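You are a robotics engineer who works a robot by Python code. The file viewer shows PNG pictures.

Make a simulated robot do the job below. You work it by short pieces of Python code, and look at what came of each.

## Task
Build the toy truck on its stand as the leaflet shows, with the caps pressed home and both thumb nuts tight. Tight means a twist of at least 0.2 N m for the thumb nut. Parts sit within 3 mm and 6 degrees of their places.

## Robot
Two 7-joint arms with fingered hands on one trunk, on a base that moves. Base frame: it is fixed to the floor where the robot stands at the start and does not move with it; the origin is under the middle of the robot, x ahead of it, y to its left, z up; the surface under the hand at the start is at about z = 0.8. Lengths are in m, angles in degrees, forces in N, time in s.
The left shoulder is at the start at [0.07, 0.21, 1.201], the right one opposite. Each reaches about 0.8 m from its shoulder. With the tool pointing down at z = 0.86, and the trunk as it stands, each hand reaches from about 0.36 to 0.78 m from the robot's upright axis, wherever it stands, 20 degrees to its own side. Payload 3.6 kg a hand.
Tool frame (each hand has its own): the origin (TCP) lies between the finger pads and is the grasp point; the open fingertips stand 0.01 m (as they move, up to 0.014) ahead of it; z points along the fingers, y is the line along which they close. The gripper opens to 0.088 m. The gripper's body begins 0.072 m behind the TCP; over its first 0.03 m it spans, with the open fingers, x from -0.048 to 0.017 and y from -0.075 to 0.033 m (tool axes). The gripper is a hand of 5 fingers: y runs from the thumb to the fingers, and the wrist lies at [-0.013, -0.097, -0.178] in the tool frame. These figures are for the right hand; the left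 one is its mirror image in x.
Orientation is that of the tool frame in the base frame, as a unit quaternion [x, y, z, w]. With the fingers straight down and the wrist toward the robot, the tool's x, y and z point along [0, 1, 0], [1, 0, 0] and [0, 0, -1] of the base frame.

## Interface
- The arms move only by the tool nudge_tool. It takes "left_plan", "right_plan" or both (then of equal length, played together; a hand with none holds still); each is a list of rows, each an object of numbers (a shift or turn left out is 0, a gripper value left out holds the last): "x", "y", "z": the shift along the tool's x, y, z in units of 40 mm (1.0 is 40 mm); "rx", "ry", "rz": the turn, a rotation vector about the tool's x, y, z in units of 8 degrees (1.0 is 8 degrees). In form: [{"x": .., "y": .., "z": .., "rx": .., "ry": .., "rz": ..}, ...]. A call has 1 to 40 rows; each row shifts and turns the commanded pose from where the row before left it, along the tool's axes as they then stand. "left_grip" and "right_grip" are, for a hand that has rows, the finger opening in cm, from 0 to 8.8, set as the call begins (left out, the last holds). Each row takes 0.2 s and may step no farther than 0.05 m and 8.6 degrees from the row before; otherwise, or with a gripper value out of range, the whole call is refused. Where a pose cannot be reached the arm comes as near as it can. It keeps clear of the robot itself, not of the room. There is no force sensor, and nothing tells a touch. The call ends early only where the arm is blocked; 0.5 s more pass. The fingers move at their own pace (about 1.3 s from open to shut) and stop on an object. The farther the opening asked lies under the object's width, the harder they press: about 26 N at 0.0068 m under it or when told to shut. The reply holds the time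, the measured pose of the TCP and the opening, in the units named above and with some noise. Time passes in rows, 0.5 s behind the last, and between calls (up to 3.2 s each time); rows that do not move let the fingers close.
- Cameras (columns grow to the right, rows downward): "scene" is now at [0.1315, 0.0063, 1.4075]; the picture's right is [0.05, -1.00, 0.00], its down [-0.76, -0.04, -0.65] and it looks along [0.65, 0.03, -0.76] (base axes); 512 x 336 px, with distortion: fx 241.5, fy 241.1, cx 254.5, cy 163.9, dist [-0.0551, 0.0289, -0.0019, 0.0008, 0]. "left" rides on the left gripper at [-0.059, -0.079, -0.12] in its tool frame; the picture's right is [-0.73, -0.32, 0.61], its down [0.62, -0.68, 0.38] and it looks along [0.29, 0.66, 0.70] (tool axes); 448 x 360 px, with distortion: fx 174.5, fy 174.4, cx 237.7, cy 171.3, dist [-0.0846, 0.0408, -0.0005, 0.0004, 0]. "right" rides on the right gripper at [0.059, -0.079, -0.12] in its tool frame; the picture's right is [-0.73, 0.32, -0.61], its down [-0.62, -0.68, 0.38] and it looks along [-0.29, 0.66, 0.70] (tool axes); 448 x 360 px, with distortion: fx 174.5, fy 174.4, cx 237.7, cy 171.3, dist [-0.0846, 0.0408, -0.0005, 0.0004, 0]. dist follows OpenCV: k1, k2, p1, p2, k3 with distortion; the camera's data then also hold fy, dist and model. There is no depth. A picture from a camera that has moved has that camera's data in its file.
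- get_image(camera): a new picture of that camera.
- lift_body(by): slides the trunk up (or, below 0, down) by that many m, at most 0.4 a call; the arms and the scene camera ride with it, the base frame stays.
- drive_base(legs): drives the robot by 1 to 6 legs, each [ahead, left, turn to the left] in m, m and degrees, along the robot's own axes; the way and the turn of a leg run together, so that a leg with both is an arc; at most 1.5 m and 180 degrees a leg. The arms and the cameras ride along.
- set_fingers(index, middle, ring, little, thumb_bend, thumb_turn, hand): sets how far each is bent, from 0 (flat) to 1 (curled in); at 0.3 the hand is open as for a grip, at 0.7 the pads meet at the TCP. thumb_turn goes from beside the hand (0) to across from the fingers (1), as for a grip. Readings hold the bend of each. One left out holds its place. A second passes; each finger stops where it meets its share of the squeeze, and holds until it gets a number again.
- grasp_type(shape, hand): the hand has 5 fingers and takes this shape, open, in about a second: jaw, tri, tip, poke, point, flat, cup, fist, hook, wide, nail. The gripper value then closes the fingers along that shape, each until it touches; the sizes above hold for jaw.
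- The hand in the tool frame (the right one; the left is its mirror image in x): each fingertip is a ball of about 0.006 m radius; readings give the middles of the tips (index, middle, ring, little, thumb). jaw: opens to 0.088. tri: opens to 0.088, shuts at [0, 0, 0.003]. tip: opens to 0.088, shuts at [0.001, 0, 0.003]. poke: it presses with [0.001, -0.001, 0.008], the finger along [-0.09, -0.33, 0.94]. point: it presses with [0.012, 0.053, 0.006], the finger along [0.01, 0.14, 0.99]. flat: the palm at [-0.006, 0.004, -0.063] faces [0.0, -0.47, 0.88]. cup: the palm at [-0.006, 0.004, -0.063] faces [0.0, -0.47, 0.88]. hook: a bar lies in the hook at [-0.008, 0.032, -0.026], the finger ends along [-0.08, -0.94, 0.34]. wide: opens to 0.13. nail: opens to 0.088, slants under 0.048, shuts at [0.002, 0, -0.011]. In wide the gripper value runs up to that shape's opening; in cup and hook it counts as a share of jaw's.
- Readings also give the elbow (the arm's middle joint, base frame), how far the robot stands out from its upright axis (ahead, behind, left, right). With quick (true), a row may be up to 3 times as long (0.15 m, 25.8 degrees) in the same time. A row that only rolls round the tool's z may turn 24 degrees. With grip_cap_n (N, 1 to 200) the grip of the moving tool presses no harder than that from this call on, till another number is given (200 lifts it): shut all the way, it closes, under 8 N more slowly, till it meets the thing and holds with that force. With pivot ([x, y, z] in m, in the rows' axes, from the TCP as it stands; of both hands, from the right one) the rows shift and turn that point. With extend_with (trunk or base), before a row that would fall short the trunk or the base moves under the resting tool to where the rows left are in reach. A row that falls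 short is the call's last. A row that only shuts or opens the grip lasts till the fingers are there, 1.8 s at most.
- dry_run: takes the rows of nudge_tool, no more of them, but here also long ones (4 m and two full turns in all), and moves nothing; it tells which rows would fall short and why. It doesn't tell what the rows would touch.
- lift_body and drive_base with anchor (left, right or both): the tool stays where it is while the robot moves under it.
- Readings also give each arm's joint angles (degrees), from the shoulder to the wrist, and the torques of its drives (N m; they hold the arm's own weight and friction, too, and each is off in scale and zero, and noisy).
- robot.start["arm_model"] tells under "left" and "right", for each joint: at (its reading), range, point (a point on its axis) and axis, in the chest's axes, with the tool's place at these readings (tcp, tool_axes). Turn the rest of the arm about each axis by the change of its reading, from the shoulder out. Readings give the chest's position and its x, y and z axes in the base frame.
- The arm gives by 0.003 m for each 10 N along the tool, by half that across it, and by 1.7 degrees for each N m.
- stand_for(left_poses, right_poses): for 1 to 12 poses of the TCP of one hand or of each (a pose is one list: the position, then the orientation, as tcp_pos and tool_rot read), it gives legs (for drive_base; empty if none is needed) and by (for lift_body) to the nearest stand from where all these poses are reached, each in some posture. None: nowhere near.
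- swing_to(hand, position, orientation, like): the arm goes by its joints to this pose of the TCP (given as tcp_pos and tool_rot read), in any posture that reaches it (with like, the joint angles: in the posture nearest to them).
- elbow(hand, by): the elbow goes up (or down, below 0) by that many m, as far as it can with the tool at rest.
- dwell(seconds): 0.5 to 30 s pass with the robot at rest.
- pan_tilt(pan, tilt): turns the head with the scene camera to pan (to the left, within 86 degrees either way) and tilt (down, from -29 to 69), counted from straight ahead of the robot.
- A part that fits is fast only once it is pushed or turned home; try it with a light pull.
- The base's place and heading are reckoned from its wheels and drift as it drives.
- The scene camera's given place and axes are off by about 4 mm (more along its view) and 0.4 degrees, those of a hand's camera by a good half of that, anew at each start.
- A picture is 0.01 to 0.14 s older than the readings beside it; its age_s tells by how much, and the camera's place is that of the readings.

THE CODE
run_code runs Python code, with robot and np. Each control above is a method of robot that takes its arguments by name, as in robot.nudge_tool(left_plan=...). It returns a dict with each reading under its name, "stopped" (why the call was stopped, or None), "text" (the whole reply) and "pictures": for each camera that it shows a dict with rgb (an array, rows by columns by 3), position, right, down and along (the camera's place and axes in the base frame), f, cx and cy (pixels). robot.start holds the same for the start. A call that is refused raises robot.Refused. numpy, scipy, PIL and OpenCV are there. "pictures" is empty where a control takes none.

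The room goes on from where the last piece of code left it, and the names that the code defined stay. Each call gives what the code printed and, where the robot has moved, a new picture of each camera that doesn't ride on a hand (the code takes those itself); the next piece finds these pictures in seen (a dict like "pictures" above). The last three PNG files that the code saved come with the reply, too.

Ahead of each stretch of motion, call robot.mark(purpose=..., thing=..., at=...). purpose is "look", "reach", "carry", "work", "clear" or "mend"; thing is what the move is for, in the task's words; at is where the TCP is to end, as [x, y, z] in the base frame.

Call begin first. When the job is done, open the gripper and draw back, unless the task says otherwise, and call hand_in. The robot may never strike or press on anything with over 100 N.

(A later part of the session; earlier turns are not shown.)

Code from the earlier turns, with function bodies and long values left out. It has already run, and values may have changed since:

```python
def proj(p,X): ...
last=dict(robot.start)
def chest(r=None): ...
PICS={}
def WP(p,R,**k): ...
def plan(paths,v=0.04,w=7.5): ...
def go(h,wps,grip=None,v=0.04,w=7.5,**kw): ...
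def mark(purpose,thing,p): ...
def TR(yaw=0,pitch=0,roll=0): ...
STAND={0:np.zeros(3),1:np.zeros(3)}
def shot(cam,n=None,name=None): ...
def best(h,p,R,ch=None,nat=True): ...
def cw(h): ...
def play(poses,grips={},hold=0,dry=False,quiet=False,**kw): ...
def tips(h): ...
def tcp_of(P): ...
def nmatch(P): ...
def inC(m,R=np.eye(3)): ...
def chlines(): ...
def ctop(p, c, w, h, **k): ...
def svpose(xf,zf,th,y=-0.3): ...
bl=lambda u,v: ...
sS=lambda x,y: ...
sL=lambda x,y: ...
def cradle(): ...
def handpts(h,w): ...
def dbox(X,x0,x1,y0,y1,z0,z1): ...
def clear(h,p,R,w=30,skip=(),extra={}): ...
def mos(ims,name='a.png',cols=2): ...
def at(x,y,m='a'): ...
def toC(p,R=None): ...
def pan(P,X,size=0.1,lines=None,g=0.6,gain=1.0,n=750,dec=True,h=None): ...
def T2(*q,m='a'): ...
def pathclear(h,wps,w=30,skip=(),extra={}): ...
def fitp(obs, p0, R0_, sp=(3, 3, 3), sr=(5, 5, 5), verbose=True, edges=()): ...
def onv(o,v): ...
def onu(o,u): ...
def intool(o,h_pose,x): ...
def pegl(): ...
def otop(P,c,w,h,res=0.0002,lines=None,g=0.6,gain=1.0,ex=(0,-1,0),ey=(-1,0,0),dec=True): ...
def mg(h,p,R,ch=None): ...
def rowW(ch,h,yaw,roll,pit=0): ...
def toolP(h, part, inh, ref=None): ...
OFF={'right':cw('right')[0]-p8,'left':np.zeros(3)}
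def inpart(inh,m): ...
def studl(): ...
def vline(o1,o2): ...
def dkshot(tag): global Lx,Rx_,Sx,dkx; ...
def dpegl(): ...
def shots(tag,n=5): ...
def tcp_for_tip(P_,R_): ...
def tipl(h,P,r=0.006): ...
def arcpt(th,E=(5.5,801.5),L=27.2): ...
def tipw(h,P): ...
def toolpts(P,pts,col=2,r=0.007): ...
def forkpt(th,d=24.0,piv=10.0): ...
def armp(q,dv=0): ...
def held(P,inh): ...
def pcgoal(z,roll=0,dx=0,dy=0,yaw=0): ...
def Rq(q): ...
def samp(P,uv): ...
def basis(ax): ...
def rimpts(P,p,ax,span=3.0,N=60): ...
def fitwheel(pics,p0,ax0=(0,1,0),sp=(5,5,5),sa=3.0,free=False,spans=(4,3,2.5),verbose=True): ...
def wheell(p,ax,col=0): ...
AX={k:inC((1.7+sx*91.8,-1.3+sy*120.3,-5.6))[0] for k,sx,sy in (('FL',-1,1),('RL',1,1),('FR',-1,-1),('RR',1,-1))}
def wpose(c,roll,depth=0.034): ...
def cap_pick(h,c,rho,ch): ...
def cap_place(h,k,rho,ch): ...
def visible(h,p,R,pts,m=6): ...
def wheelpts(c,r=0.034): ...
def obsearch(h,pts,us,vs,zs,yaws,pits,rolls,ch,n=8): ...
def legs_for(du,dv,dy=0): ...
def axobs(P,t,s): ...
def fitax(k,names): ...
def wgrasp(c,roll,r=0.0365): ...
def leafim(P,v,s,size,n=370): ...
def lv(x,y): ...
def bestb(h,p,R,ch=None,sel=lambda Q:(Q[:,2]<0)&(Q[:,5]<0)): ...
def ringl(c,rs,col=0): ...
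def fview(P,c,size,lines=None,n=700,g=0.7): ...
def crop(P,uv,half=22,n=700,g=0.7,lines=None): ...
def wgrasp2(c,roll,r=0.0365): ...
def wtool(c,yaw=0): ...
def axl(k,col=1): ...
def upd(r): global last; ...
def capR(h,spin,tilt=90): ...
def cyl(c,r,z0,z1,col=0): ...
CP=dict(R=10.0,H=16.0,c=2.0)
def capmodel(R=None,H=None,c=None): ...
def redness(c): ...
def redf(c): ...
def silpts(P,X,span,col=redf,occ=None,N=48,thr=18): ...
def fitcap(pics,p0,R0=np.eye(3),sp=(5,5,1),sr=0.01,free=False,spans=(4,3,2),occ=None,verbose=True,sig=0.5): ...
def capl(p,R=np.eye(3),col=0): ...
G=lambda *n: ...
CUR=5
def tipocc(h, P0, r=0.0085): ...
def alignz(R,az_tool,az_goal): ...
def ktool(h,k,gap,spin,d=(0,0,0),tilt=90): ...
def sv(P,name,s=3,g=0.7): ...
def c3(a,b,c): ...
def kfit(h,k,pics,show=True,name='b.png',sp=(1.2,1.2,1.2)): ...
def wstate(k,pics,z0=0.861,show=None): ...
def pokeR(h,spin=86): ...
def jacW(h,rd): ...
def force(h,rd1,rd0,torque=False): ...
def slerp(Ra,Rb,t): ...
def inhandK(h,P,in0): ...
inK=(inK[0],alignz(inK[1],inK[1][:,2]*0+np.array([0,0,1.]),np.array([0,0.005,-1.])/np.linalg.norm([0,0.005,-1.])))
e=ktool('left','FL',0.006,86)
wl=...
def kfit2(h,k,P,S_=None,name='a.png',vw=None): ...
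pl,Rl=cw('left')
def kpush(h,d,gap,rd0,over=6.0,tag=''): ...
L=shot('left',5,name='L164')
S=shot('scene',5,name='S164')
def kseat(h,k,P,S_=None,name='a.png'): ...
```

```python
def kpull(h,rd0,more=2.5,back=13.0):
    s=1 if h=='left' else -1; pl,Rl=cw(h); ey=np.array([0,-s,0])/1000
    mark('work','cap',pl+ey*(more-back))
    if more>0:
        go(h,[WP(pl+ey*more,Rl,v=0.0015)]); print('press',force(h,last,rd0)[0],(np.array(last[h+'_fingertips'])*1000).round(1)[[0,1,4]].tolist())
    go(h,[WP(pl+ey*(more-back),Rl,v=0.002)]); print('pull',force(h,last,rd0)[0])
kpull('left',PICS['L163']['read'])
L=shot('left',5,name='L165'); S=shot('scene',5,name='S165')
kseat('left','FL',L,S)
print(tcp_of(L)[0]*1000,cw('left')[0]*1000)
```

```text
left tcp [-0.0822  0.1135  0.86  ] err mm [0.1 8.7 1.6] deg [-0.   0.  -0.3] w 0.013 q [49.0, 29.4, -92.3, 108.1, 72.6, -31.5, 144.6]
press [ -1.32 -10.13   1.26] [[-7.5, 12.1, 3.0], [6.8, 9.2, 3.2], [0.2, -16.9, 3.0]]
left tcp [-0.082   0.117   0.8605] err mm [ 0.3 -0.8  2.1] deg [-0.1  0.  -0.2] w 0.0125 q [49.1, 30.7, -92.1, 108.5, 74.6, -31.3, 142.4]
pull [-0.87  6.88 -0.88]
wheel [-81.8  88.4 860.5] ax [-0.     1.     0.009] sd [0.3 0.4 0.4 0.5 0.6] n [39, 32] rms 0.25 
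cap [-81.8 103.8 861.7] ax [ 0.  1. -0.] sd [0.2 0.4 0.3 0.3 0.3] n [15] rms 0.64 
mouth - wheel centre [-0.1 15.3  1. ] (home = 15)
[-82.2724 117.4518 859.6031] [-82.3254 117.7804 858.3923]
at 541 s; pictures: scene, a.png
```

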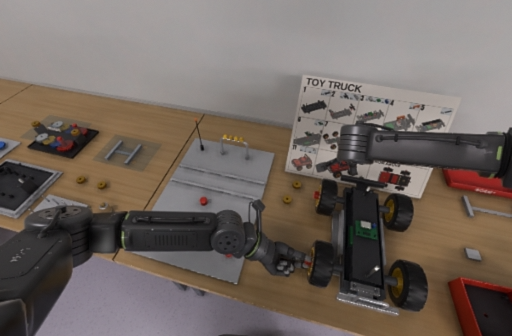

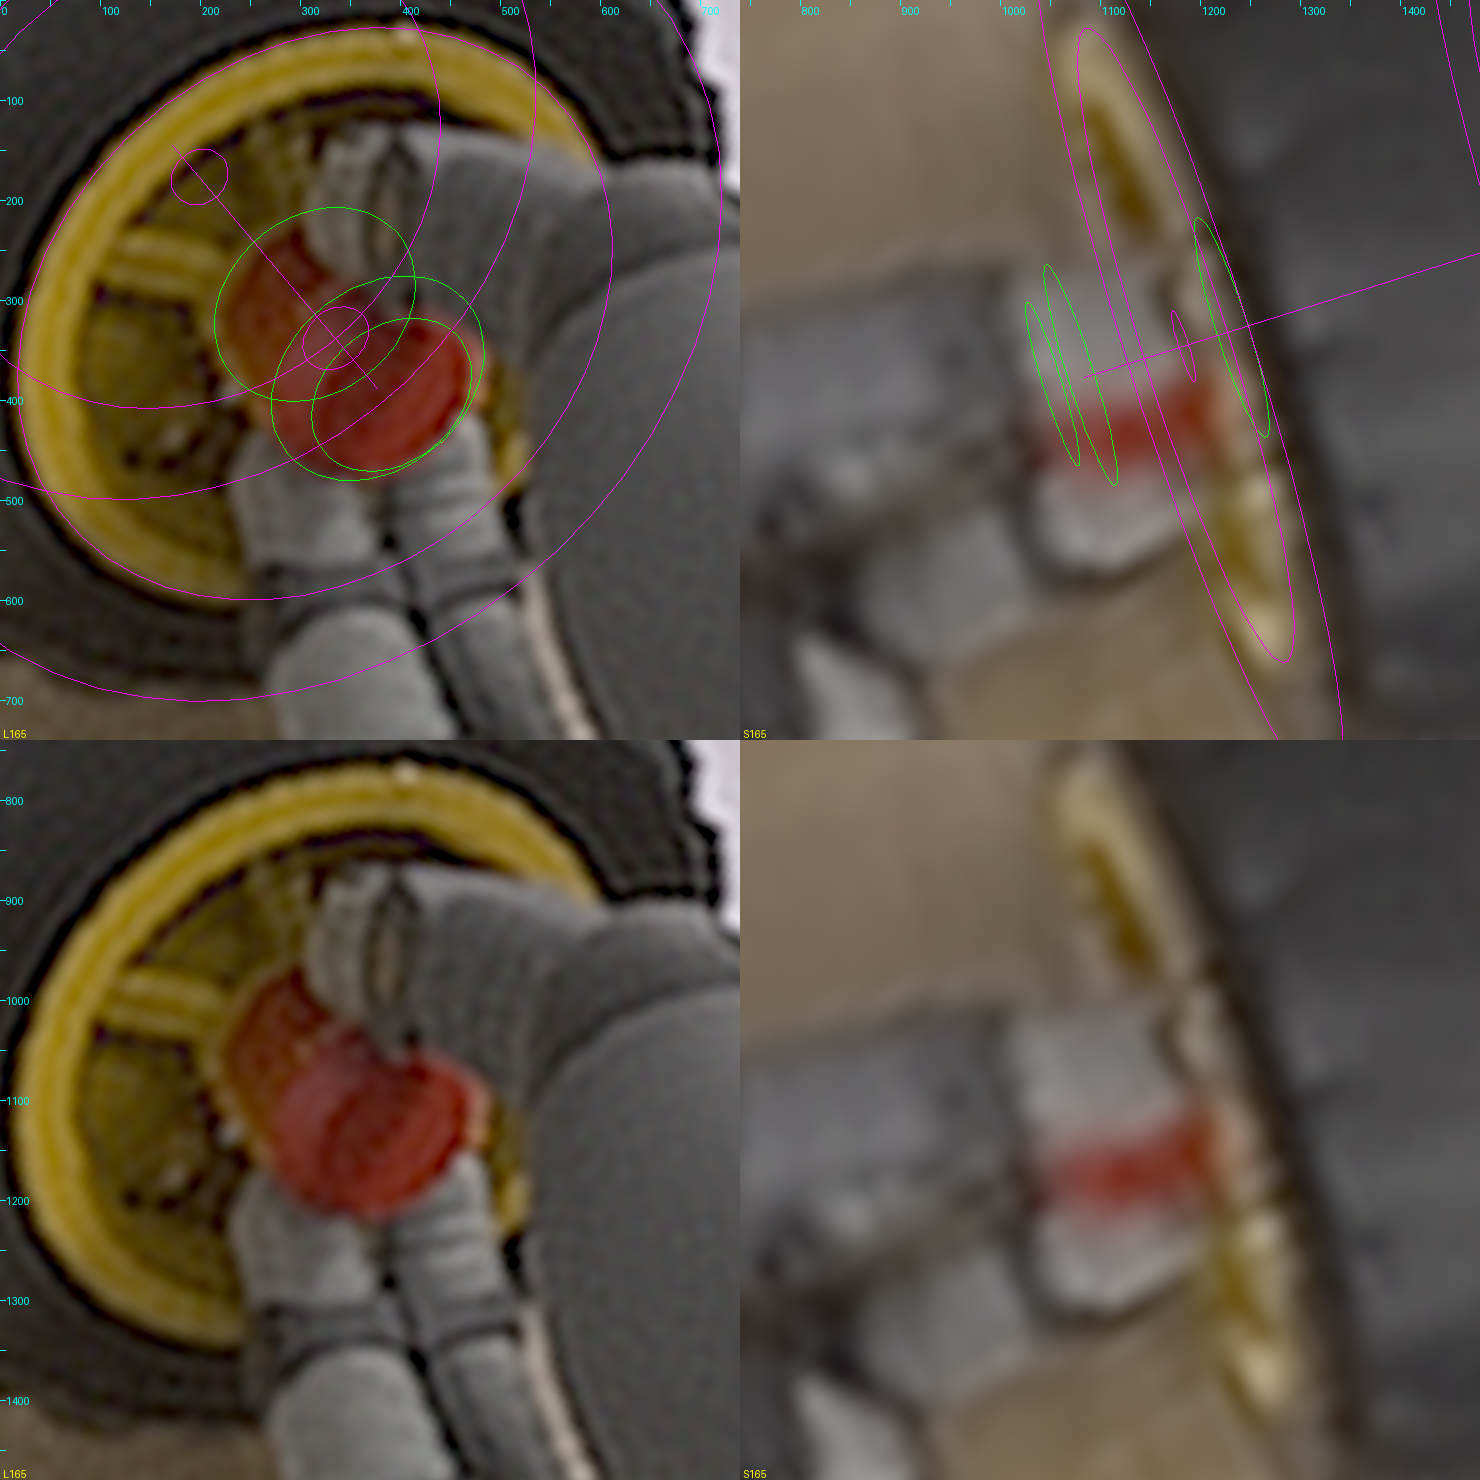

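```python
print('friction ref',force('left',PICS['L146']['read'],PICS['L147']['read']))
pr,Rr=cw('right'); print(clear('right',pr,Rr,88))
C2=np.array([0.0311,0.4257,0.8055]); C1=np.array([-0.0933,0.3088,0.8055])
for y in (45,60,75,90,105): print(y,best('right',C2+[0,0,0.013],TR(y)),best('right',C1+[0,0,0.013],TR(y)))
for sp_ in (50,60,70,80,90): print(sp_,best('right',np.array([0.103,-0.13,0.861]),capR('right',sp_)),clear('right',np.array([0.103,-0.125,0.861]),capR('right',sp_),15,skip=('wRR','axR')),best('right',np.array([-0.082,-0.13,0.861]),capR('right',sp_)),clear('right',np.array([-0.082,-0.125,0.861]),capR('right',sp_),15,skip=('wFR','axF')))
for p in ((-0.10,0.60,0.97),(-0.13,0.58,0.95),(-0.05,0.62,0.95)):
    print(p,best('left',np.array(p),TR(0)),best('left',np.array(p),slerp(cw('left')[1],TR(0),0.7)))
print(STAND[CUR], chest())
```

```text
friction ref (array([-0.23,  1.68,  0.26]), array([ 0.04, -0.04, -0.06, -0.14,  0.06, -0.01, -0.07]))
(27, 'studR', 9)
45 (22, [60, -1, -91, 73, 31, -57, 54], [-0.06, 0.06, 1.05]) (18, [85, 4, -129, 115, 24, -63, 108], [-0.01, 0.03, 1.16])
60 (24, [61, 1, -91, 72, 42, -48, 35], [-0.05, 0.05, 1.06]) (26, [77, 14, -120, 115, 22, -55, 82], [-0.02, -0.02, 1.12])
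75 (24, [62, 1, -90, 67, 59, -43, 9], [-0.05, 0.05, 1.06]) (31, [74, 19, -115, 113, 29, -44, 58], [-0.02, -0.04, 1.11])
90 (22, [63, -1, -90, 60, 78, -43, -21], [-0.05, 0.06, 1.07]) (35, [71, 22, -110, 109, 46, -38, 27], [-0.02, -0.06, 1.1])
105 (18, [65, -5, -91, 50, 98, -48, -49], [-0.05, 0.08, 1.08]) (40, [69, 22, -106, 104, 68, -36, -6], [-0.03, -0.06, 1.09])
50 (23, [-1, 61, -15, 70, 138, -58, 32], [-0.23, -0.28, 1.05]) (7, 'table', 8) (17, [-48, 39, 32, 101, 120, -64, 35], [-0.42, -0.26, 1.04]) (7, 'table', 8)
60 (22, [7, 67, -28, 69, 142, -59, 40], [-0.21, -0.29, 1.08]) (9, 'table', 8) (16, [-50, 44, 31, 101, 119, -65, 46], [-0.41, -0.28, 1.05]) (9, 'body', 17)
70 (19, [18, 69, -42, 67, 143, -62, 49], [-0.2, -0.29, 1.09]) (13, 'table', 8) (15, [-51, 49, 30, 101, 119, -66, 56], [-0.39, -0.29, 1.07]) (11, 'body', 17)
80 (15, [32, 70, -60, 63, 146, -66, 56], [-0.18, -0.28, 1.11]) (15, 'table', 7) (13, [-52, 54, 28, 100, 120, -68, 65], [-0.37, -0.3, 1.08]) (15, 'body', 17)
90 (10, [50, 69, -84, 59, 153, -71, 61], [-0.15, -0.28, 1.12]) (17, 'table', 6) (12, [-54, 61, 25, 99, 125, -68, 71], [-0.35, -0.32, 1.1]) (15, 'body', 19)
(-0.1, 0.6, 0.97) (15, [-28, 67, 27, 129, 63, -65, 16], [-0.48, 0.66, 1.1]) (19, [-13, 89, 4, 114, 92, -62, 36], [-0.43, 0.69, 1.2])
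(-0.13, 0.58, 0.95) (9, [-30, 56, 29, 135, 57, -70, 13], [-0.51, 0.63, 1.06]) (16, [-41, 81, 32, 121, 85, -65, 39], [-0.46, 0.68, 1.17])
(-0.05, 0.62, 0.95) (27, [-5, 79, -4, 117, 65, -52, 20], [-0.43, 0.68, 1.15]) (26, [104, 79, -118, 100, 98, -55, 31], [-0.38, 0.69, 1.21])
[-2.9339 -2.8955 -0.4696] (array([0.2055, 0.4258, 1.2077]), array([[ 0.9958,  0.0916,  0.0026],
       [-0.0916,  0.9958, -0.0016],
       [-0.0027,  0.0014,  1.    ]]))
at 541 s; pictures: none, as the robot has not moved
```

```python
pl,Rl=cw('left'); pr,Rr=cw('right')
Rpk=TR(0); ppk=np.array([-0.05,0.63,0.96])
wl=[WP(pl+[0,-0.002,0],Rl,v=0.0008),WP(pl+[0,0.018,0.003],slerp(Rl,Rpk,0.03),v=0.008),WP(np.array([-0.085,0.21,0.90]),slerp(Rl,Rpk,0.2)),WP(ppk,Rpk)]
Rg=TR(75)
wr=[WP(pr+[-0.005,0.01,0.02],slerp(Rr,Rg,0.05),v=0.004),WP(np.array([0.13,0.16,0.965]),slerp(Rr,Rg,0.35),v=0.02),WP(np.array([0.045,0.39,0.90]),slerp(Rr,Rg,0.92),v=0.03),WP(np.array([0.0311,0.4257,0.85]),Rg,v=0.02)]
P_=plan({'left':wl,'right':wr}); print(len(P_['left']))
for i in range(0,len(P_['left']),2): print(P_['left'][i][0].round(3),P_['right'][i][0].round(3),clear('left',*P_['left'][i],28,skip=('wFL','axF')),clear('right',*P_['right'][i],60))
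print(play(P_,dry=True)['text'][:30])
```

```text
25
[-0.082  0.117  0.858] [0.174 0.047 0.938] (14, 'table', 7) (35, 'wRL', 9)
[-0.082  0.118  0.859] [0.173 0.05  0.945] (14, 'table', 7) (38, 'wRL', 9)
[-0.082  0.125  0.86 ] [0.17  0.055 0.95 ] (16, 'table', 7) (40, 'wRL', 9)
[-0.083  0.139  0.864] [0.167 0.064 0.954] (21, 'table', 5) (41, 'wRL', 9)
[-0.084  0.171  0.88 ] [0.154 0.097 0.959] (40, 'table', 5) (43, 'wRL', 9)
[-0.084  0.224  0.901] [0.14  0.133 0.962] (63, 'mat', 5) (47, 'wRL', 9)
[-0.079  0.285  0.911] [0.125 0.172 0.961] (79, 'mat', 3) (58, 'wRL', 9)
[-0.074  0.345  0.919] [0.106 0.225 0.947] (90, 'mat', 1) (89, 'wRL', 9)
[-0.069  0.406  0.928] [0.086 0.278 0.932] (101, 'mat', 1) (115, 'mat', 0)
[-0.064  0.467  0.937] [0.067 0.33  0.917] (113, 'mat', 1) (101, 'mat', 0)
[-0.059  0.527  0.945] [0.048 0.381 0.9  ] (125, 'mat', 1) (85, 'mat', 0)
[-0.053  0.588  0.954] [0.038 0.408 0.874] (140, 'table', 1) (60, 'mat', 9)
[-0.05  0.63  0.96] [0.031 0.426 0.85 ] (148, 'table', 9) (35, 'mat', 9)
25 rows: every row is in reach
every row is in reach
left fin
at 541 s; pictures: scene
```

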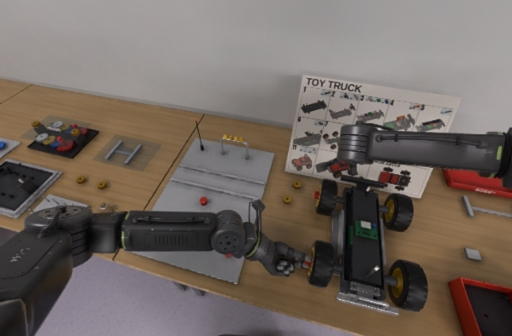

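```python
mark('reach','cap',wr[-1]['p'])
upd(robot.grasp_type(shape='tri',hand='right'))
play(P_,{'left':2.7,'right':3.3},grip_cap_n=9)
L,S,R_=shots('166')
CP.update(R=10.6,H=17.7)
for pics in ([R_],[R_,S]):
    pc,Rc_=fitcap(pics,C2,occ=tipocc('right',R_),sp=(4,4,0.01),free=True)
    pc1,_=fitcap(pics,C1,occ=tipocc('right',R_),sp=(4,4,0.01),free=True)
pt,Rt=tcp_of(R_); print(pt*1000,cw('right')[0]*1000); print((np.array(R_['read']['right_fingertips'])*1000).round(1))
ln=capl(pc,Rc_)+capl(pc1,Rc_)
mos([pan(R_,pc,0.12,lines=ln,n=740),pan(S,pc,0.12,lines=ln,n=740),pan(S,AX['FL'],0.12,n=740),pan(R_,pc1,0.12,lines=ln,n=740)],'a.png',2)
```

```text
left tcp [-0.0477  0.6341  0.9602] err mm [2.3 4.1 0.2] deg [-0.1 -0.1 -0.4] w 0.0266 q [76.6, 90.0, -89.4, 116.3, 70.9, -43.2, 22.0]
right tcp [0.0318 0.4274 0.8468] err mm [ 0.7  1.7 -3.2] deg [-0.1 -0.1 -0. ] w 0.0332 q [76.9, 0.3, -106.6, 71.9, 70.0, -34.4, 19.0]
cap [ 31.5 426.6 805.5] ax [-0.  0.  1.] sd [0.4 0.2 0.  0.  0. ] n [37] rms 0.22 [10.5 17.4  3.1]
cap [-93.3 308.8 805.5] ax [0. 0. 1.] sd [4. 4. 0. 0. 0.] n [0] rms 0.0 [10.6 17.7  2.8]
cap [ 31.5 426.6 805.5] ax [ 0. -0.  1.] sd [0.4 0.2 0.  0.  0. ] n [37, 20] rms 0.26 [10.6 17.3  3.2]
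cap [-92.9 308.2 805.5] ax [-0.  0.  1.] sd [0.6 0.5 0.  0.  0. ] n [0, 48] rms 0.15 [ 9.7 17.2  3.3]
[ 31.9097 428.687  847.5262] [ 31.0926 425.702  850.    ]
[[  6.7  23.    2.6]
 [ -7.6  22.5   2.8]
 [-20.5  -6.3 -45.8]
 [-30.7  -7.  -52.3]
 [  0.1 -22.9   2.5]]
at 549 s; pictures: scene, a.png
```

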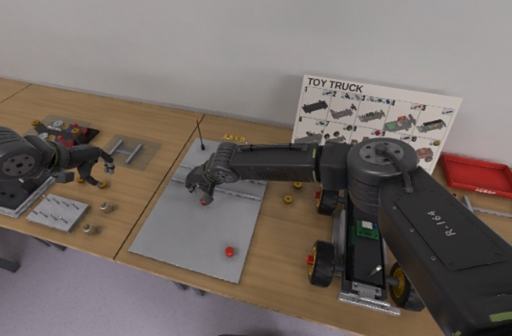

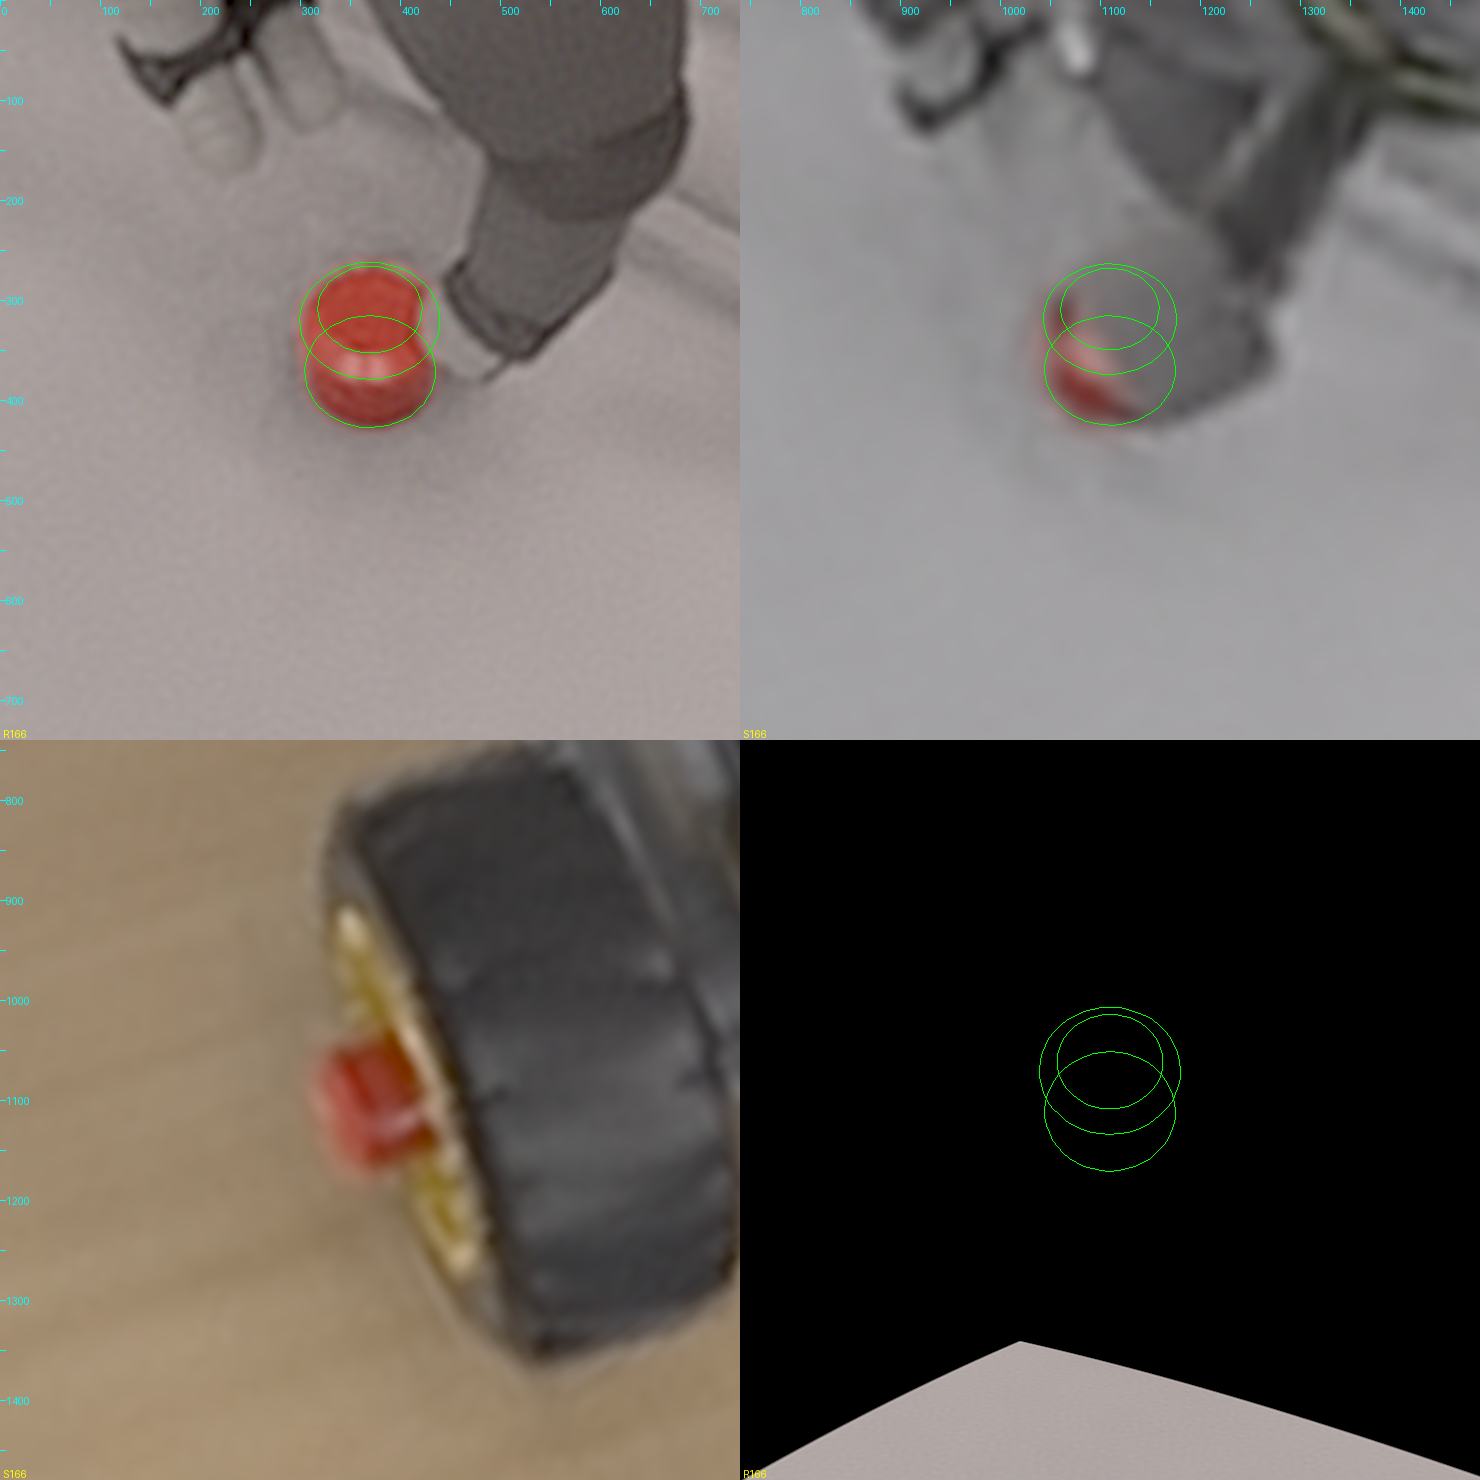

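```python
def kpick(h,pc,Rg,tag):
    P=PICS[h[0].upper()+tag]; off=tcp_of(P)[0]-cw(h)[0]; pg=np.array([pc[0],pc[1],0.8180])-off
    mark('reach','cap',pg)
    go(h,[WP(pg+[0,0,0.014],Rg,v=0.01),WP(pg,Rg,v=0.005)])
    Q=shot(h,3); pt,Rt=tcp_of(Q)
    p,_=fitcap([Q],pc,occ=tipocc(h,Q),sp=(3,3,0.01)); d=(p-pt)*1000; print('cap - tcp',d.round(1))
    corr=np.array([d[0],d[1],0])/1000
    if np.linalg.norm(corr)>0.003: return None
    if np.linalg.norm(corr)<0.0008: corr*=0
    go(h,[WP(pg+corr,Rg,v=0.002)],grip=0,hold=4,grip_cap_n=9); tips(h)
    mark('carry','cap',pg+[0,0,0.03])
    go(h,[WP(pg+corr+[0,0,0.012],Rg,v=0.005),WP(pg+corr+[0.002,-0.012,0.035],Rg,v=0.012)],grip=1.0)
    return True
ok=kpick('right',pc,TR(75),'166')
R_=shot('right',5,name='R167')
inK0r=(np.array([-0.0003,-0.0005,0.0123]),np.diag([-1.,1,-1]))
inK,p,R=inhandK('right',R_,inK0r)
uv=proj(R_,p[None])[0]
mos([crop(R_,uv+[4,-4],half=28,n=740,lines=capl(p,R)),crop(R_,uv+[4,-4],half=28,n=740)],'a.png',2)
```

```text
right tcp [0.0306 0.425  0.8186] err mm [-0.1  1.4 -1.9] deg [-0.1 -0.  -0. ] w 0.0332 q [73.4, -0.5, -107.5, 68.7, 68.6, -32.2, 17.7]
cap [ 31.1 426.6 805.5] ax [-0.  0.  1.] sd [0.1 0.1 0.  0.  0. ] n [41] rms 0.43 
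cap - tcp [  0.8   0.6 -13. ]
right tcp [0.0307 0.4256 0.8179] err mm [-0.8  1.4 -2.6] deg [-0.2 -0.  -0. ] w 0.0152 q [73.4, -0.7, -107.5, 68.4, 68.7, -32.2, 17.5]
tri 0.0152 bend [0.64, 0.64, 0.99, 1.0, 0.62, 1.0] tips [[7.9, 12.3, 3.1], [-6.8, 13.1, 3.1], [-20.9, -6.3, -52.2], [-31.6, -6.0, -56.7], [-0.3, -15.0, 1.6]]
right tcp [0.0335 0.4159 0.8537] err mm [-0.   3.7 -1.8] deg [-0.1 -0.1 -0. ] w 0.0152 q [78.0, 3.1, -107.0, 75.7, 69.1, -34.5, 20.6]
cap [ 35.2 415.5 840.2] ax [-0.072  0.018  0.997] sd [0.7 0.7 1.2 4.4 2.7] n [24] rms 0.57 
inhand [-1.3  0.7 13.4] [ 0.074 -0.006 -0.997] tips [[7.9, 12.3, 3.1], [-6.8, 13.1, 3.1], [-0.3, -15.0, 1.6]] (array([-0.1501, -0.1635]), np.float64(14.837221501835618))
at 554 s; pictures: scene, a.png
```

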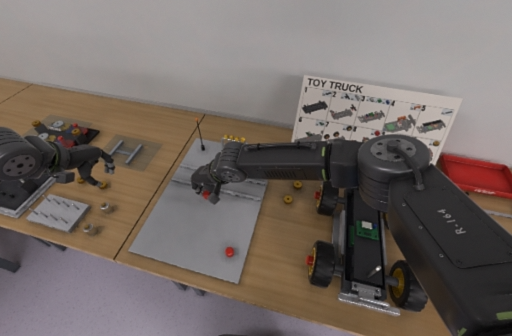

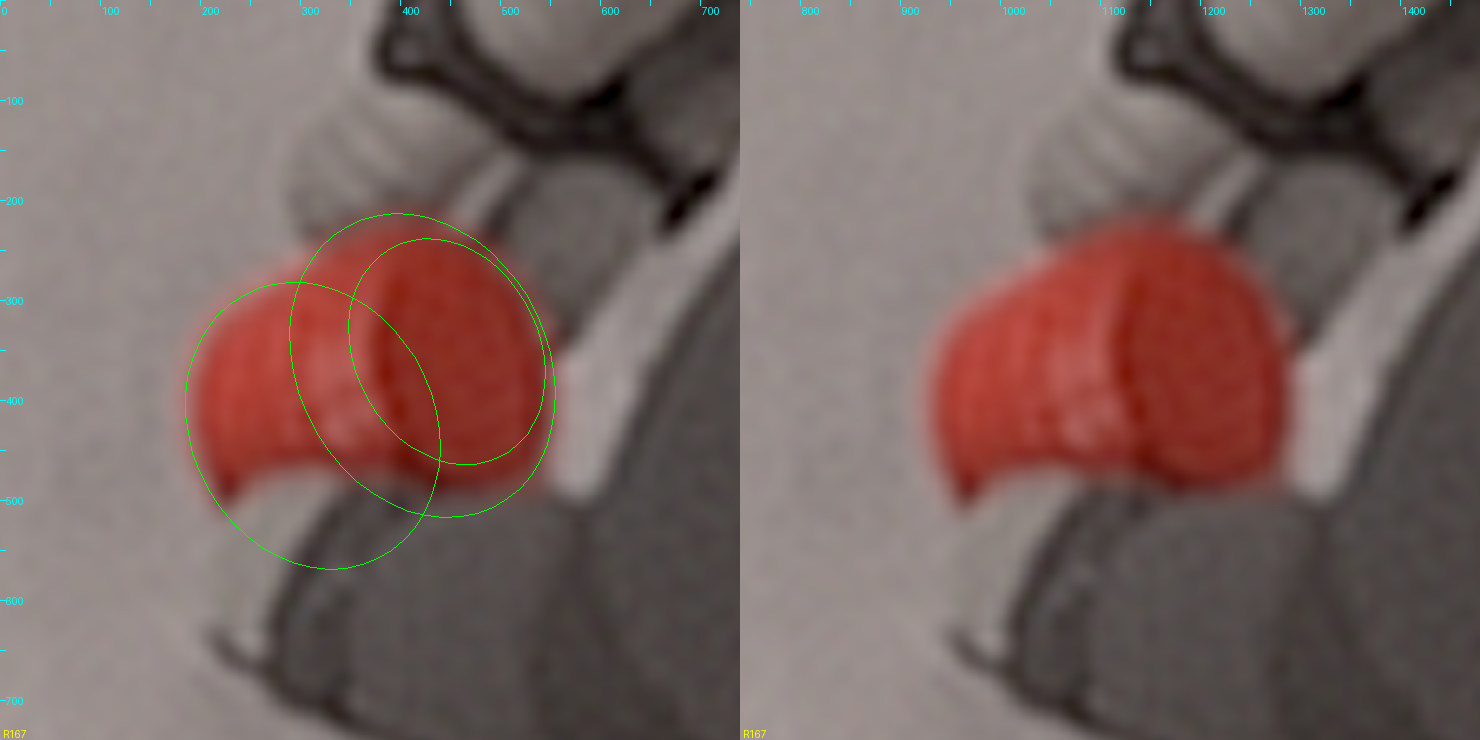

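```python
AX['RR']=np.array([0.1028,-0.1245,0.8610]); AX['FR']=np.array([-0.0822,-0.1245,0.8610])
inK=(np.array([-0.0007,0.0001,0.0126]),np.diag([-1.,1,-1]))
OFF['right']=np.array([0.0,-0.001,0.001])
pr,Rr=cw('right'); e=ktool('right','RR',0.007,72); print(e)
wr=[WP(np.array([0.045,0.36,0.89]),slerp(Rr,e[1],0.04),v=0.025),WP(np.array([0.07,0.16,0.965]),slerp(Rr,e[1],0.25)),WP(np.array([0.09,-0.11,0.965]),slerp(Rr,e[1],0.65)),WP(e[0]+[0,-0.032,0.05],slerp(Rr,e[1],0.88),v=0.025),WP(e[0]+[0,-0.02,0.006],slerp(Rr,e[1],0.98),v=0.018),WP(*e,v=0.006)]
print(pathclear('right',wr,15))
print(go('right',wr,w=6,dry=True)['text'][:300])
```

```text
(array([ 0.1034, -0.1451,  0.8623]), array([[ 0.9511,  0.309 , -0.    ],
       [ 0.    ,  0.    ,  1.    ],
       [ 0.309 , -0.9511, -0.    ]]))
[(47, 'mat', 9), (60, 'mat', 9), (72, 'mat', 9), (84, 'mat', 1), (97, 'mat', 1), (110, 'mat', 1), (95, 'wRL', 11), (76, 'wRL', 9), (58, 'wRL', 9), (46, 'wRL', 1), (43, 'wRL', 1), (42, 'wRL', 1), (31, 'studR', 16), (29, 'studR', 3), (34, 'studR', 1), (34, 'wRR', 16), (35, 'wRR', 15), (30, 'wRR', 5), (23, 'wRR', 1), (22, 'wRR', 1), (28, 'wRR', 0), (37, 'wRR', 0), (40, 'axR', 1), (34, 'axR', 0), (26, 'table', 8), (21, 'table', 8), (18, 'table', 8), (15, 'axR', 9), (9, 'axR', 9)]
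32 rows: every row is in reach
every row is in reach
right fingertips at the last pose, as now bent (base frame): [[0.633, -0.021, 0.852], [0.619, -0.017, 0.847], [0.585, -0.066, 0.86], [0.575, -0.068, 0.857], [0.617, -0.017, 0.876]]
at 554 s; pictures: scene
```

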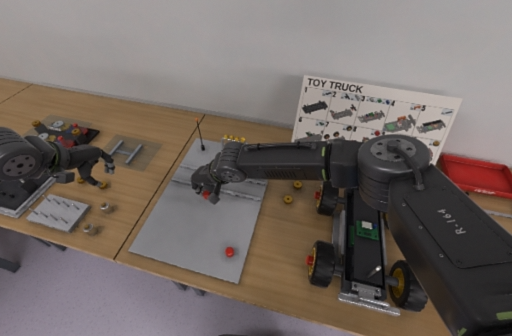

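```python
wr[2]=WP(np.array([0.09,-0.115,0.972]),slerp(Rr,e[1],0.65)); wr[3]=WP(e[0]+[0,-0.038,0.055],slerp(Rr,e[1],0.88),v=0.025)
mark('carry','cap',e[0])
go('right',wr,w=6)
L,S,R_=shots('168')
CP.update(R=10.9,H=17.9)
d=kfit2('right','RR',R_,S)
print(tcp_of(R_)[0]*1000,cw('right')[0]*1000,(np.array(R_['read']['right_fingertips'])*1000).round(1)[[0,1,4]].tolist())
```

```text
right tcp [ 0.105  -0.1451  0.8613] err mm [ 1.5  0.  -1. ] deg [-0.3  0.  -0.2] w 0.0156 q [43.4, 72.1, -79.8, 61.8, 160.3, -61.8, 40.8]
wheel [101.6 -99.2 860.2] ax [ 0.013  0.999 -0.029] sd [0.3 0.4 0.3 0.7 0.7] n [43, 55] rms 0.59 
cap [ 101.9 -132.7  861.9] ax [-0.035 -0.999 -0.013] sd [0.3 0.6 0.5 2.6 2.4] n [24, 13] rms 0.45 
held [ 102.8 -132.6  861.7] own-cam cap [ 101.8 -132.6  861.7] [-0.028 -1.    -0.001] wheel [101.5 -99.2 861. ] => cap-axle [ 0.4 -6.4 -0.3]
[ 103.483  -145.1565  862.1073] [ 103.5178 -145.1764  862.3114] [[8.7, 11.7, 3.5], [-7.9, 12.9, 2.4], [-0.5, -14.3, 1.5]]
at 561 s; pictures: scene, a.png
```

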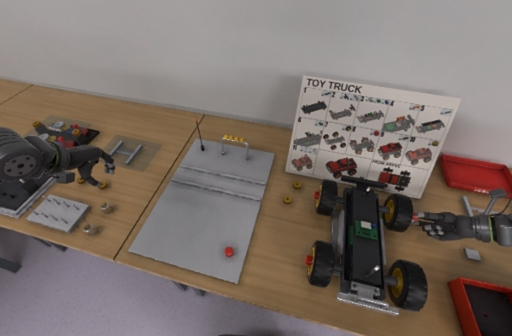

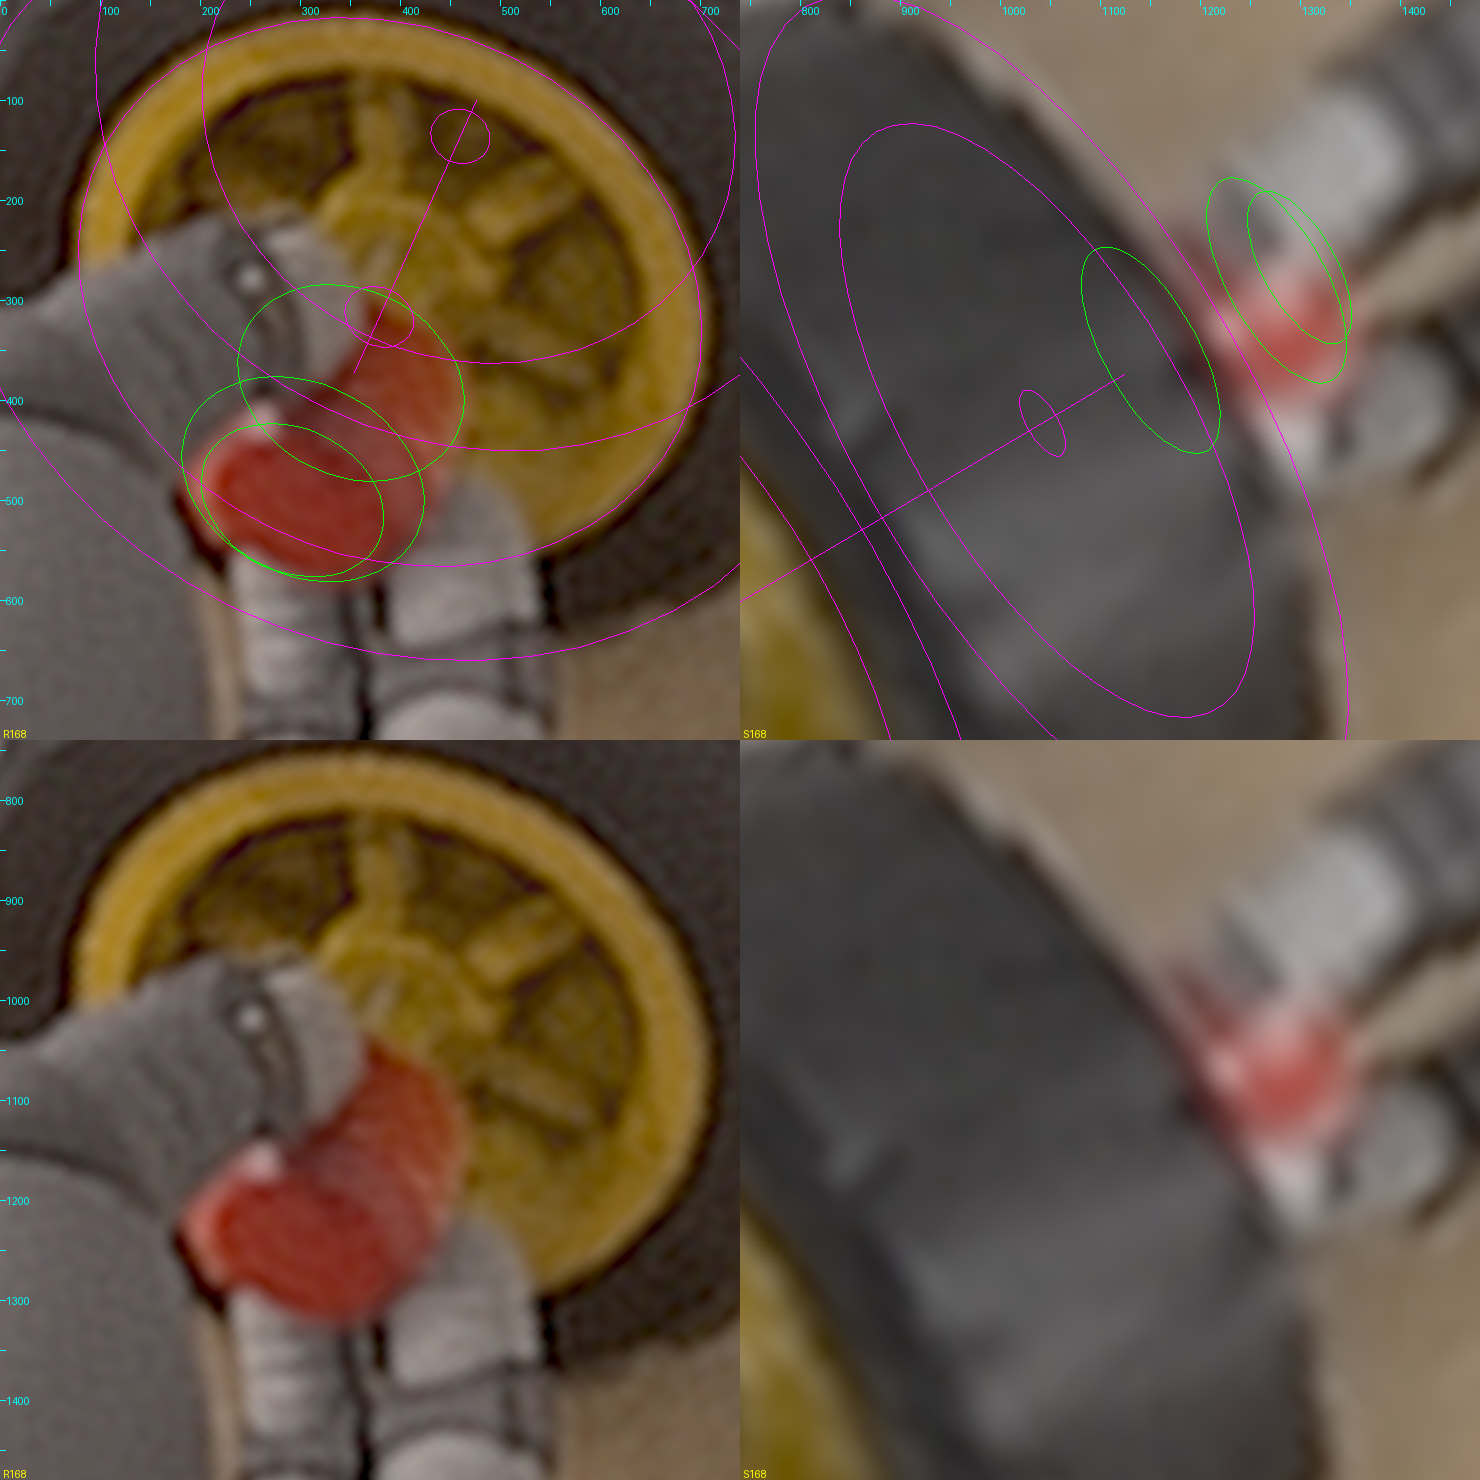

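```python
fitwheel([R_],AX['RR']+[0,0.027,-0.001],sp=(3,3,3),sa=0.7)
ok=kpush('right',(-0.4,0.0),7.2,R_['read'],over=7.5)
R_=shot('right',5,name='R169')
kseat('right','RR',R_)
print(tcp_of(R_)[0]*1000,cw('right')[0]*1000)
```

```text
wheel [101.4 -99.2 860.9] ax [-0.003  1.    -0.005] sd [0.3 0.8 0.6 0.7 0.8] n [41] rms 0.39 
right tcp [ 0.1028 -0.1306  0.8609] err mm [-0.3  1.4 -1.4] deg [-0.3  0.  -0.2] w 0.0148 q [32.2, 71.4, -63.2, 65.3, 151.9, -60.5, 46.1]
force [-0.47  1.3  -0.5 ]
right tcp [ 0.1048 -0.1226  0.8625] err mm [ 1.7 -4.3  0.2] deg [-0.3  0.1 -0.2] w 0.0152 q [28.9, 71.1, -58.2, 67.7, 148.8, -59.0, 48.8]
force [-1.27 11.63  0.82] [[7.9, 11.5, 3.4], [-7.7, 12.1, 3.6], [-0.1, -14.5, 1.7]]
wheel [102.  -98.3 860.9] ax [0.001 1.    0.   ] sd [0.3 0.7 0.5 0.6 0.6] n [37] rms 0.22 
cap [ 101.9 -112.2  862. ] ax [-0. -1.  0.] sd [0.3 0.4 0.3 0.3 0.3] n [15] rms 0.73 
mouth - wheel centre [ -0.1 -14.    1.1] (home = 15)
[ 103.8622 -122.6143  861.659 ] [ 103.1178 -118.2764  862.3114]
at 566 s; pictures: scene, a.png
```

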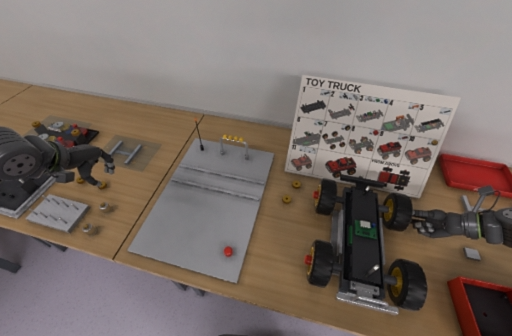

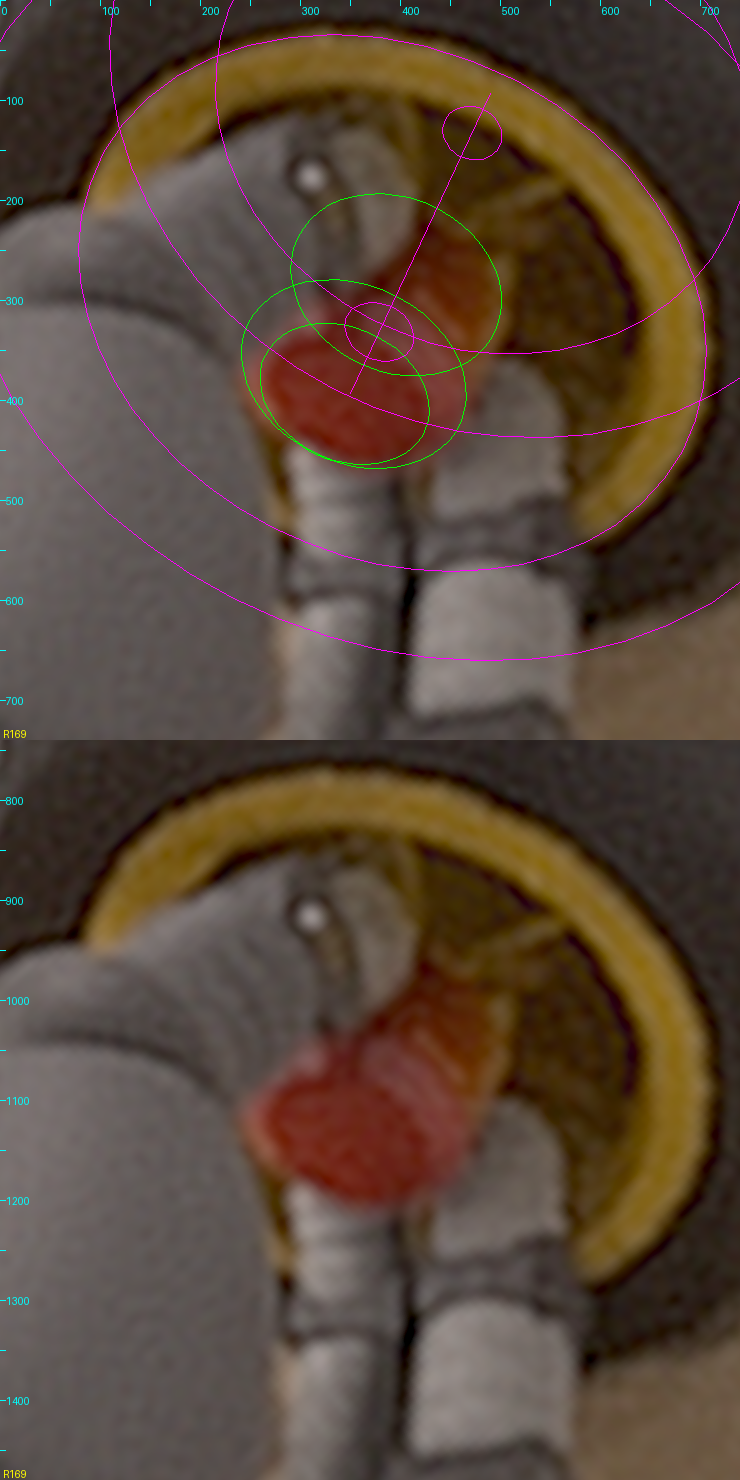

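```python
kpull('right',PICS['R168']['read'],more=0,back=10.5)
R_=shot('right',5,name='R170')
kseat('right','RR',R_)
print(tcp_of(R_)[0]*1000,cw('right')[0]*1000)
pr,Rr=cw('right'); Rg=TR(85)
wr=[WP(pr+[0,0.002,0],Rr,v=0.0008),WP(pr+[0,-0.02,0.003],slerp(Rr,Rg,0.02),v=0.008),WP(pr+[-0.005,-0.045,0.055],slerp(Rr,Rg,0.12),v=0.025),WP(np.array([0.07,-0.115,0.972]),slerp(Rr,Rg,0.35)),WP(np.array([-0.03,0.16,0.965]),slerp(Rr,Rg,0.8)),WP(np.array([-0.088,0.295,0.885]),slerp(Rr,Rg,0.97)),WP(np.array([-0.0935,0.3065,0.85]),Rg,v=0.018)]
print(pathclear('right',wr,28,skip=('axR',)))
print(go('right',wr,w=6,dry=True)['text'][:30])
```

```text
right tcp [ 0.1034 -0.1247  0.8621] err mm [ 0.2  4.1 -0.2] deg [-0.2 -0.1 -0.2] w 0.0149 q [28.6, 71.0, -57.8, 66.6, 149.1, -60.1, 48.0]
pull [-3.7   0.58 -1.14]
wheel [101.2 -98.2 860.8] ax [ 0.002  1.    -0.001] sd [0.3 0.8 0.5 0.6 0.6] n [37] rms 0.3 
cap [ 101.  -113.1  861.9] ax [-0. -1. -0.] sd [0.2 0.5 0.3 0.3 0.3] n [17] rms 0.73 
mouth - wheel centre [ -0.1 -14.9   1.1] (home = 15)
[ 102.5808 -124.7464  861.9737] [ 103.1178 -128.7764  862.3114]
[(-2, 'wRR', 9), (-2, 'wRR', 9), (-1, 'wRR', 9), (0, 'wRR', 9), (7, 'wRR', 9), (14, 'wRR', 9), (20, 'wRR', 9), (28, 'wRR', 0), (34, 'wRR', 0), (32, 'wRR', 0), (26, 'wRR', 0), (22, 'wRR', 1), (24, 'wRR', 1), (32, 'wRR', 3), (40, 'wRR', 1), (38, 'wRR', 16), (41, 'wRR', 16), (46, 'wRR', 16), (51, 'studR', 16), (53, 'studR', 8), (55, 'wRL', 1), (56, 'wFL', 9), (52, 'wFL', 9), (51, 'wFL', 9), (57, 'wFL', 9), (70, 'wFL', 10), (85, 'wFL', 11), (89, 'mat', 1), (74, 'mat', 9), (61, 'mat', 9), (45, 'mat', 9), (35, 'mat', 9)]
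36 rows: every row is in reach
every row is in reach
right fi
at 567 s; pictures: scene, a.png
```

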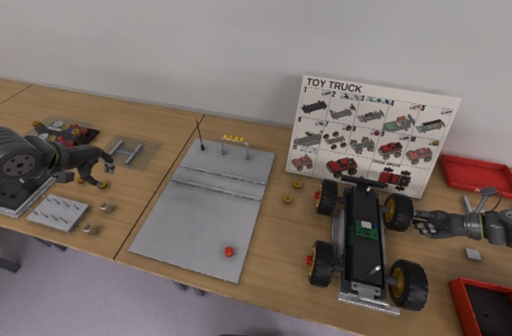

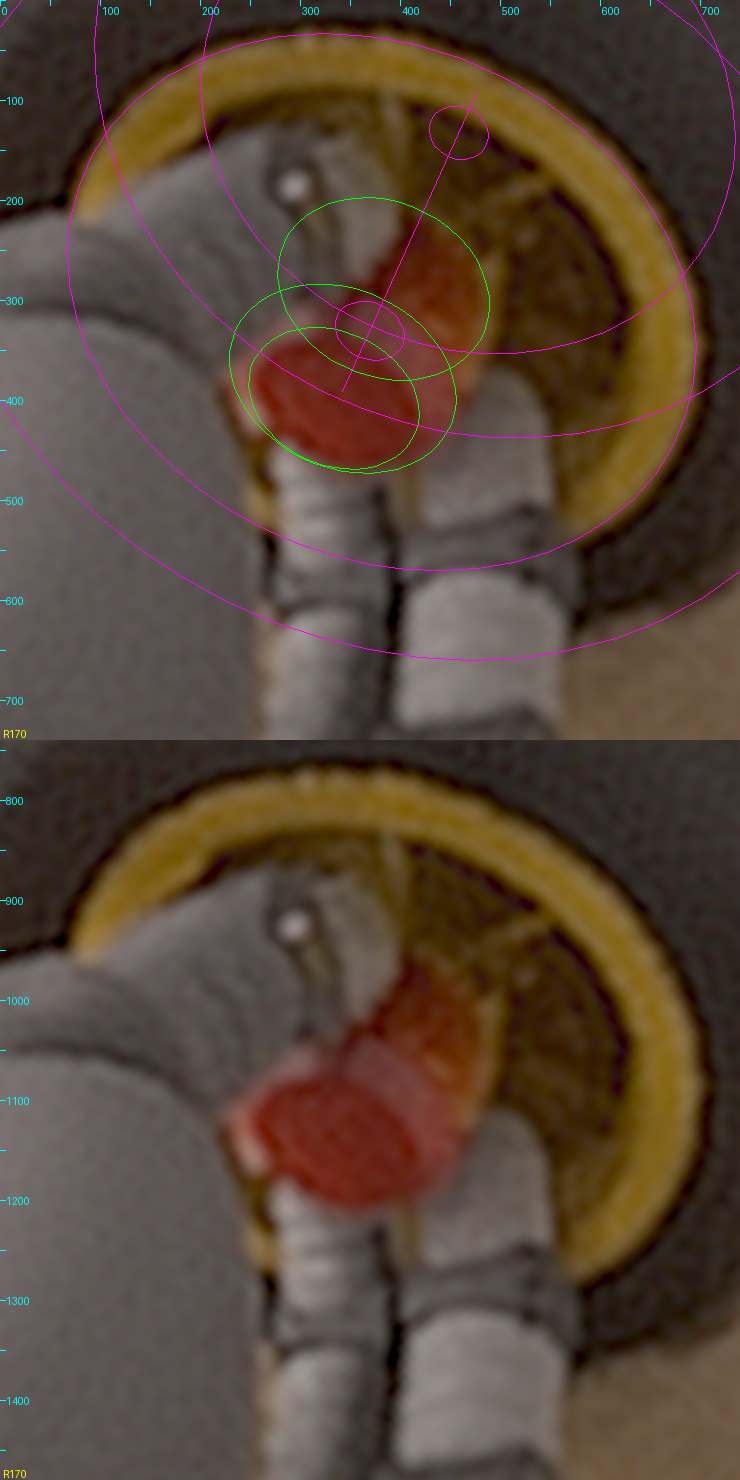

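```python
kpull('right',PICS['R168']['read'],more=0,back=4.5)
R_=shot('right',5,name='R171')
kseat('right','RR',R_)
print(tcp_of(R_)[0]*1000,cw('right')[0]*1000, force('right',R_['read'],PICS['R168']['read'],True))
```

```text
right tcp [ 0.103  -0.1288  0.863 ] err mm [-0.1  4.4  0.7] deg [-0.3  0.   0. ] w 0.0142 q [28.8, 70.8, -57.8, 65.7, 149.1, -61.0, 47.8]
pull [-0.2  -4.77  1.13]
wheel [ 100.9 -100.2  861.4] ax [0.003 1.    0.   ] sd [0.3 0.7 0.5 0.6 0.6] n [39] rms 0.38 
cap [ 100.7 -115.2  862.5] ax [-0. -1.  0.] sd [0.2 0.5 0.3 0.3 0.3] n [18] rms 0.84 
mouth - wheel centre [ -0.1 -15.    1.1] (home = 15)
[ 102.64   -128.1665  862.8822] [ 103.1178 -133.2764  862.3114] (array([-2.8 , -2.65,  3.28, -0.77, -0.14, -0.57]), array([ 0.02,  0.  , -0.03, -0.  ,  0.  ,  0.  , -0.  ]))
at 568 s; pictures: scene, a.png
```

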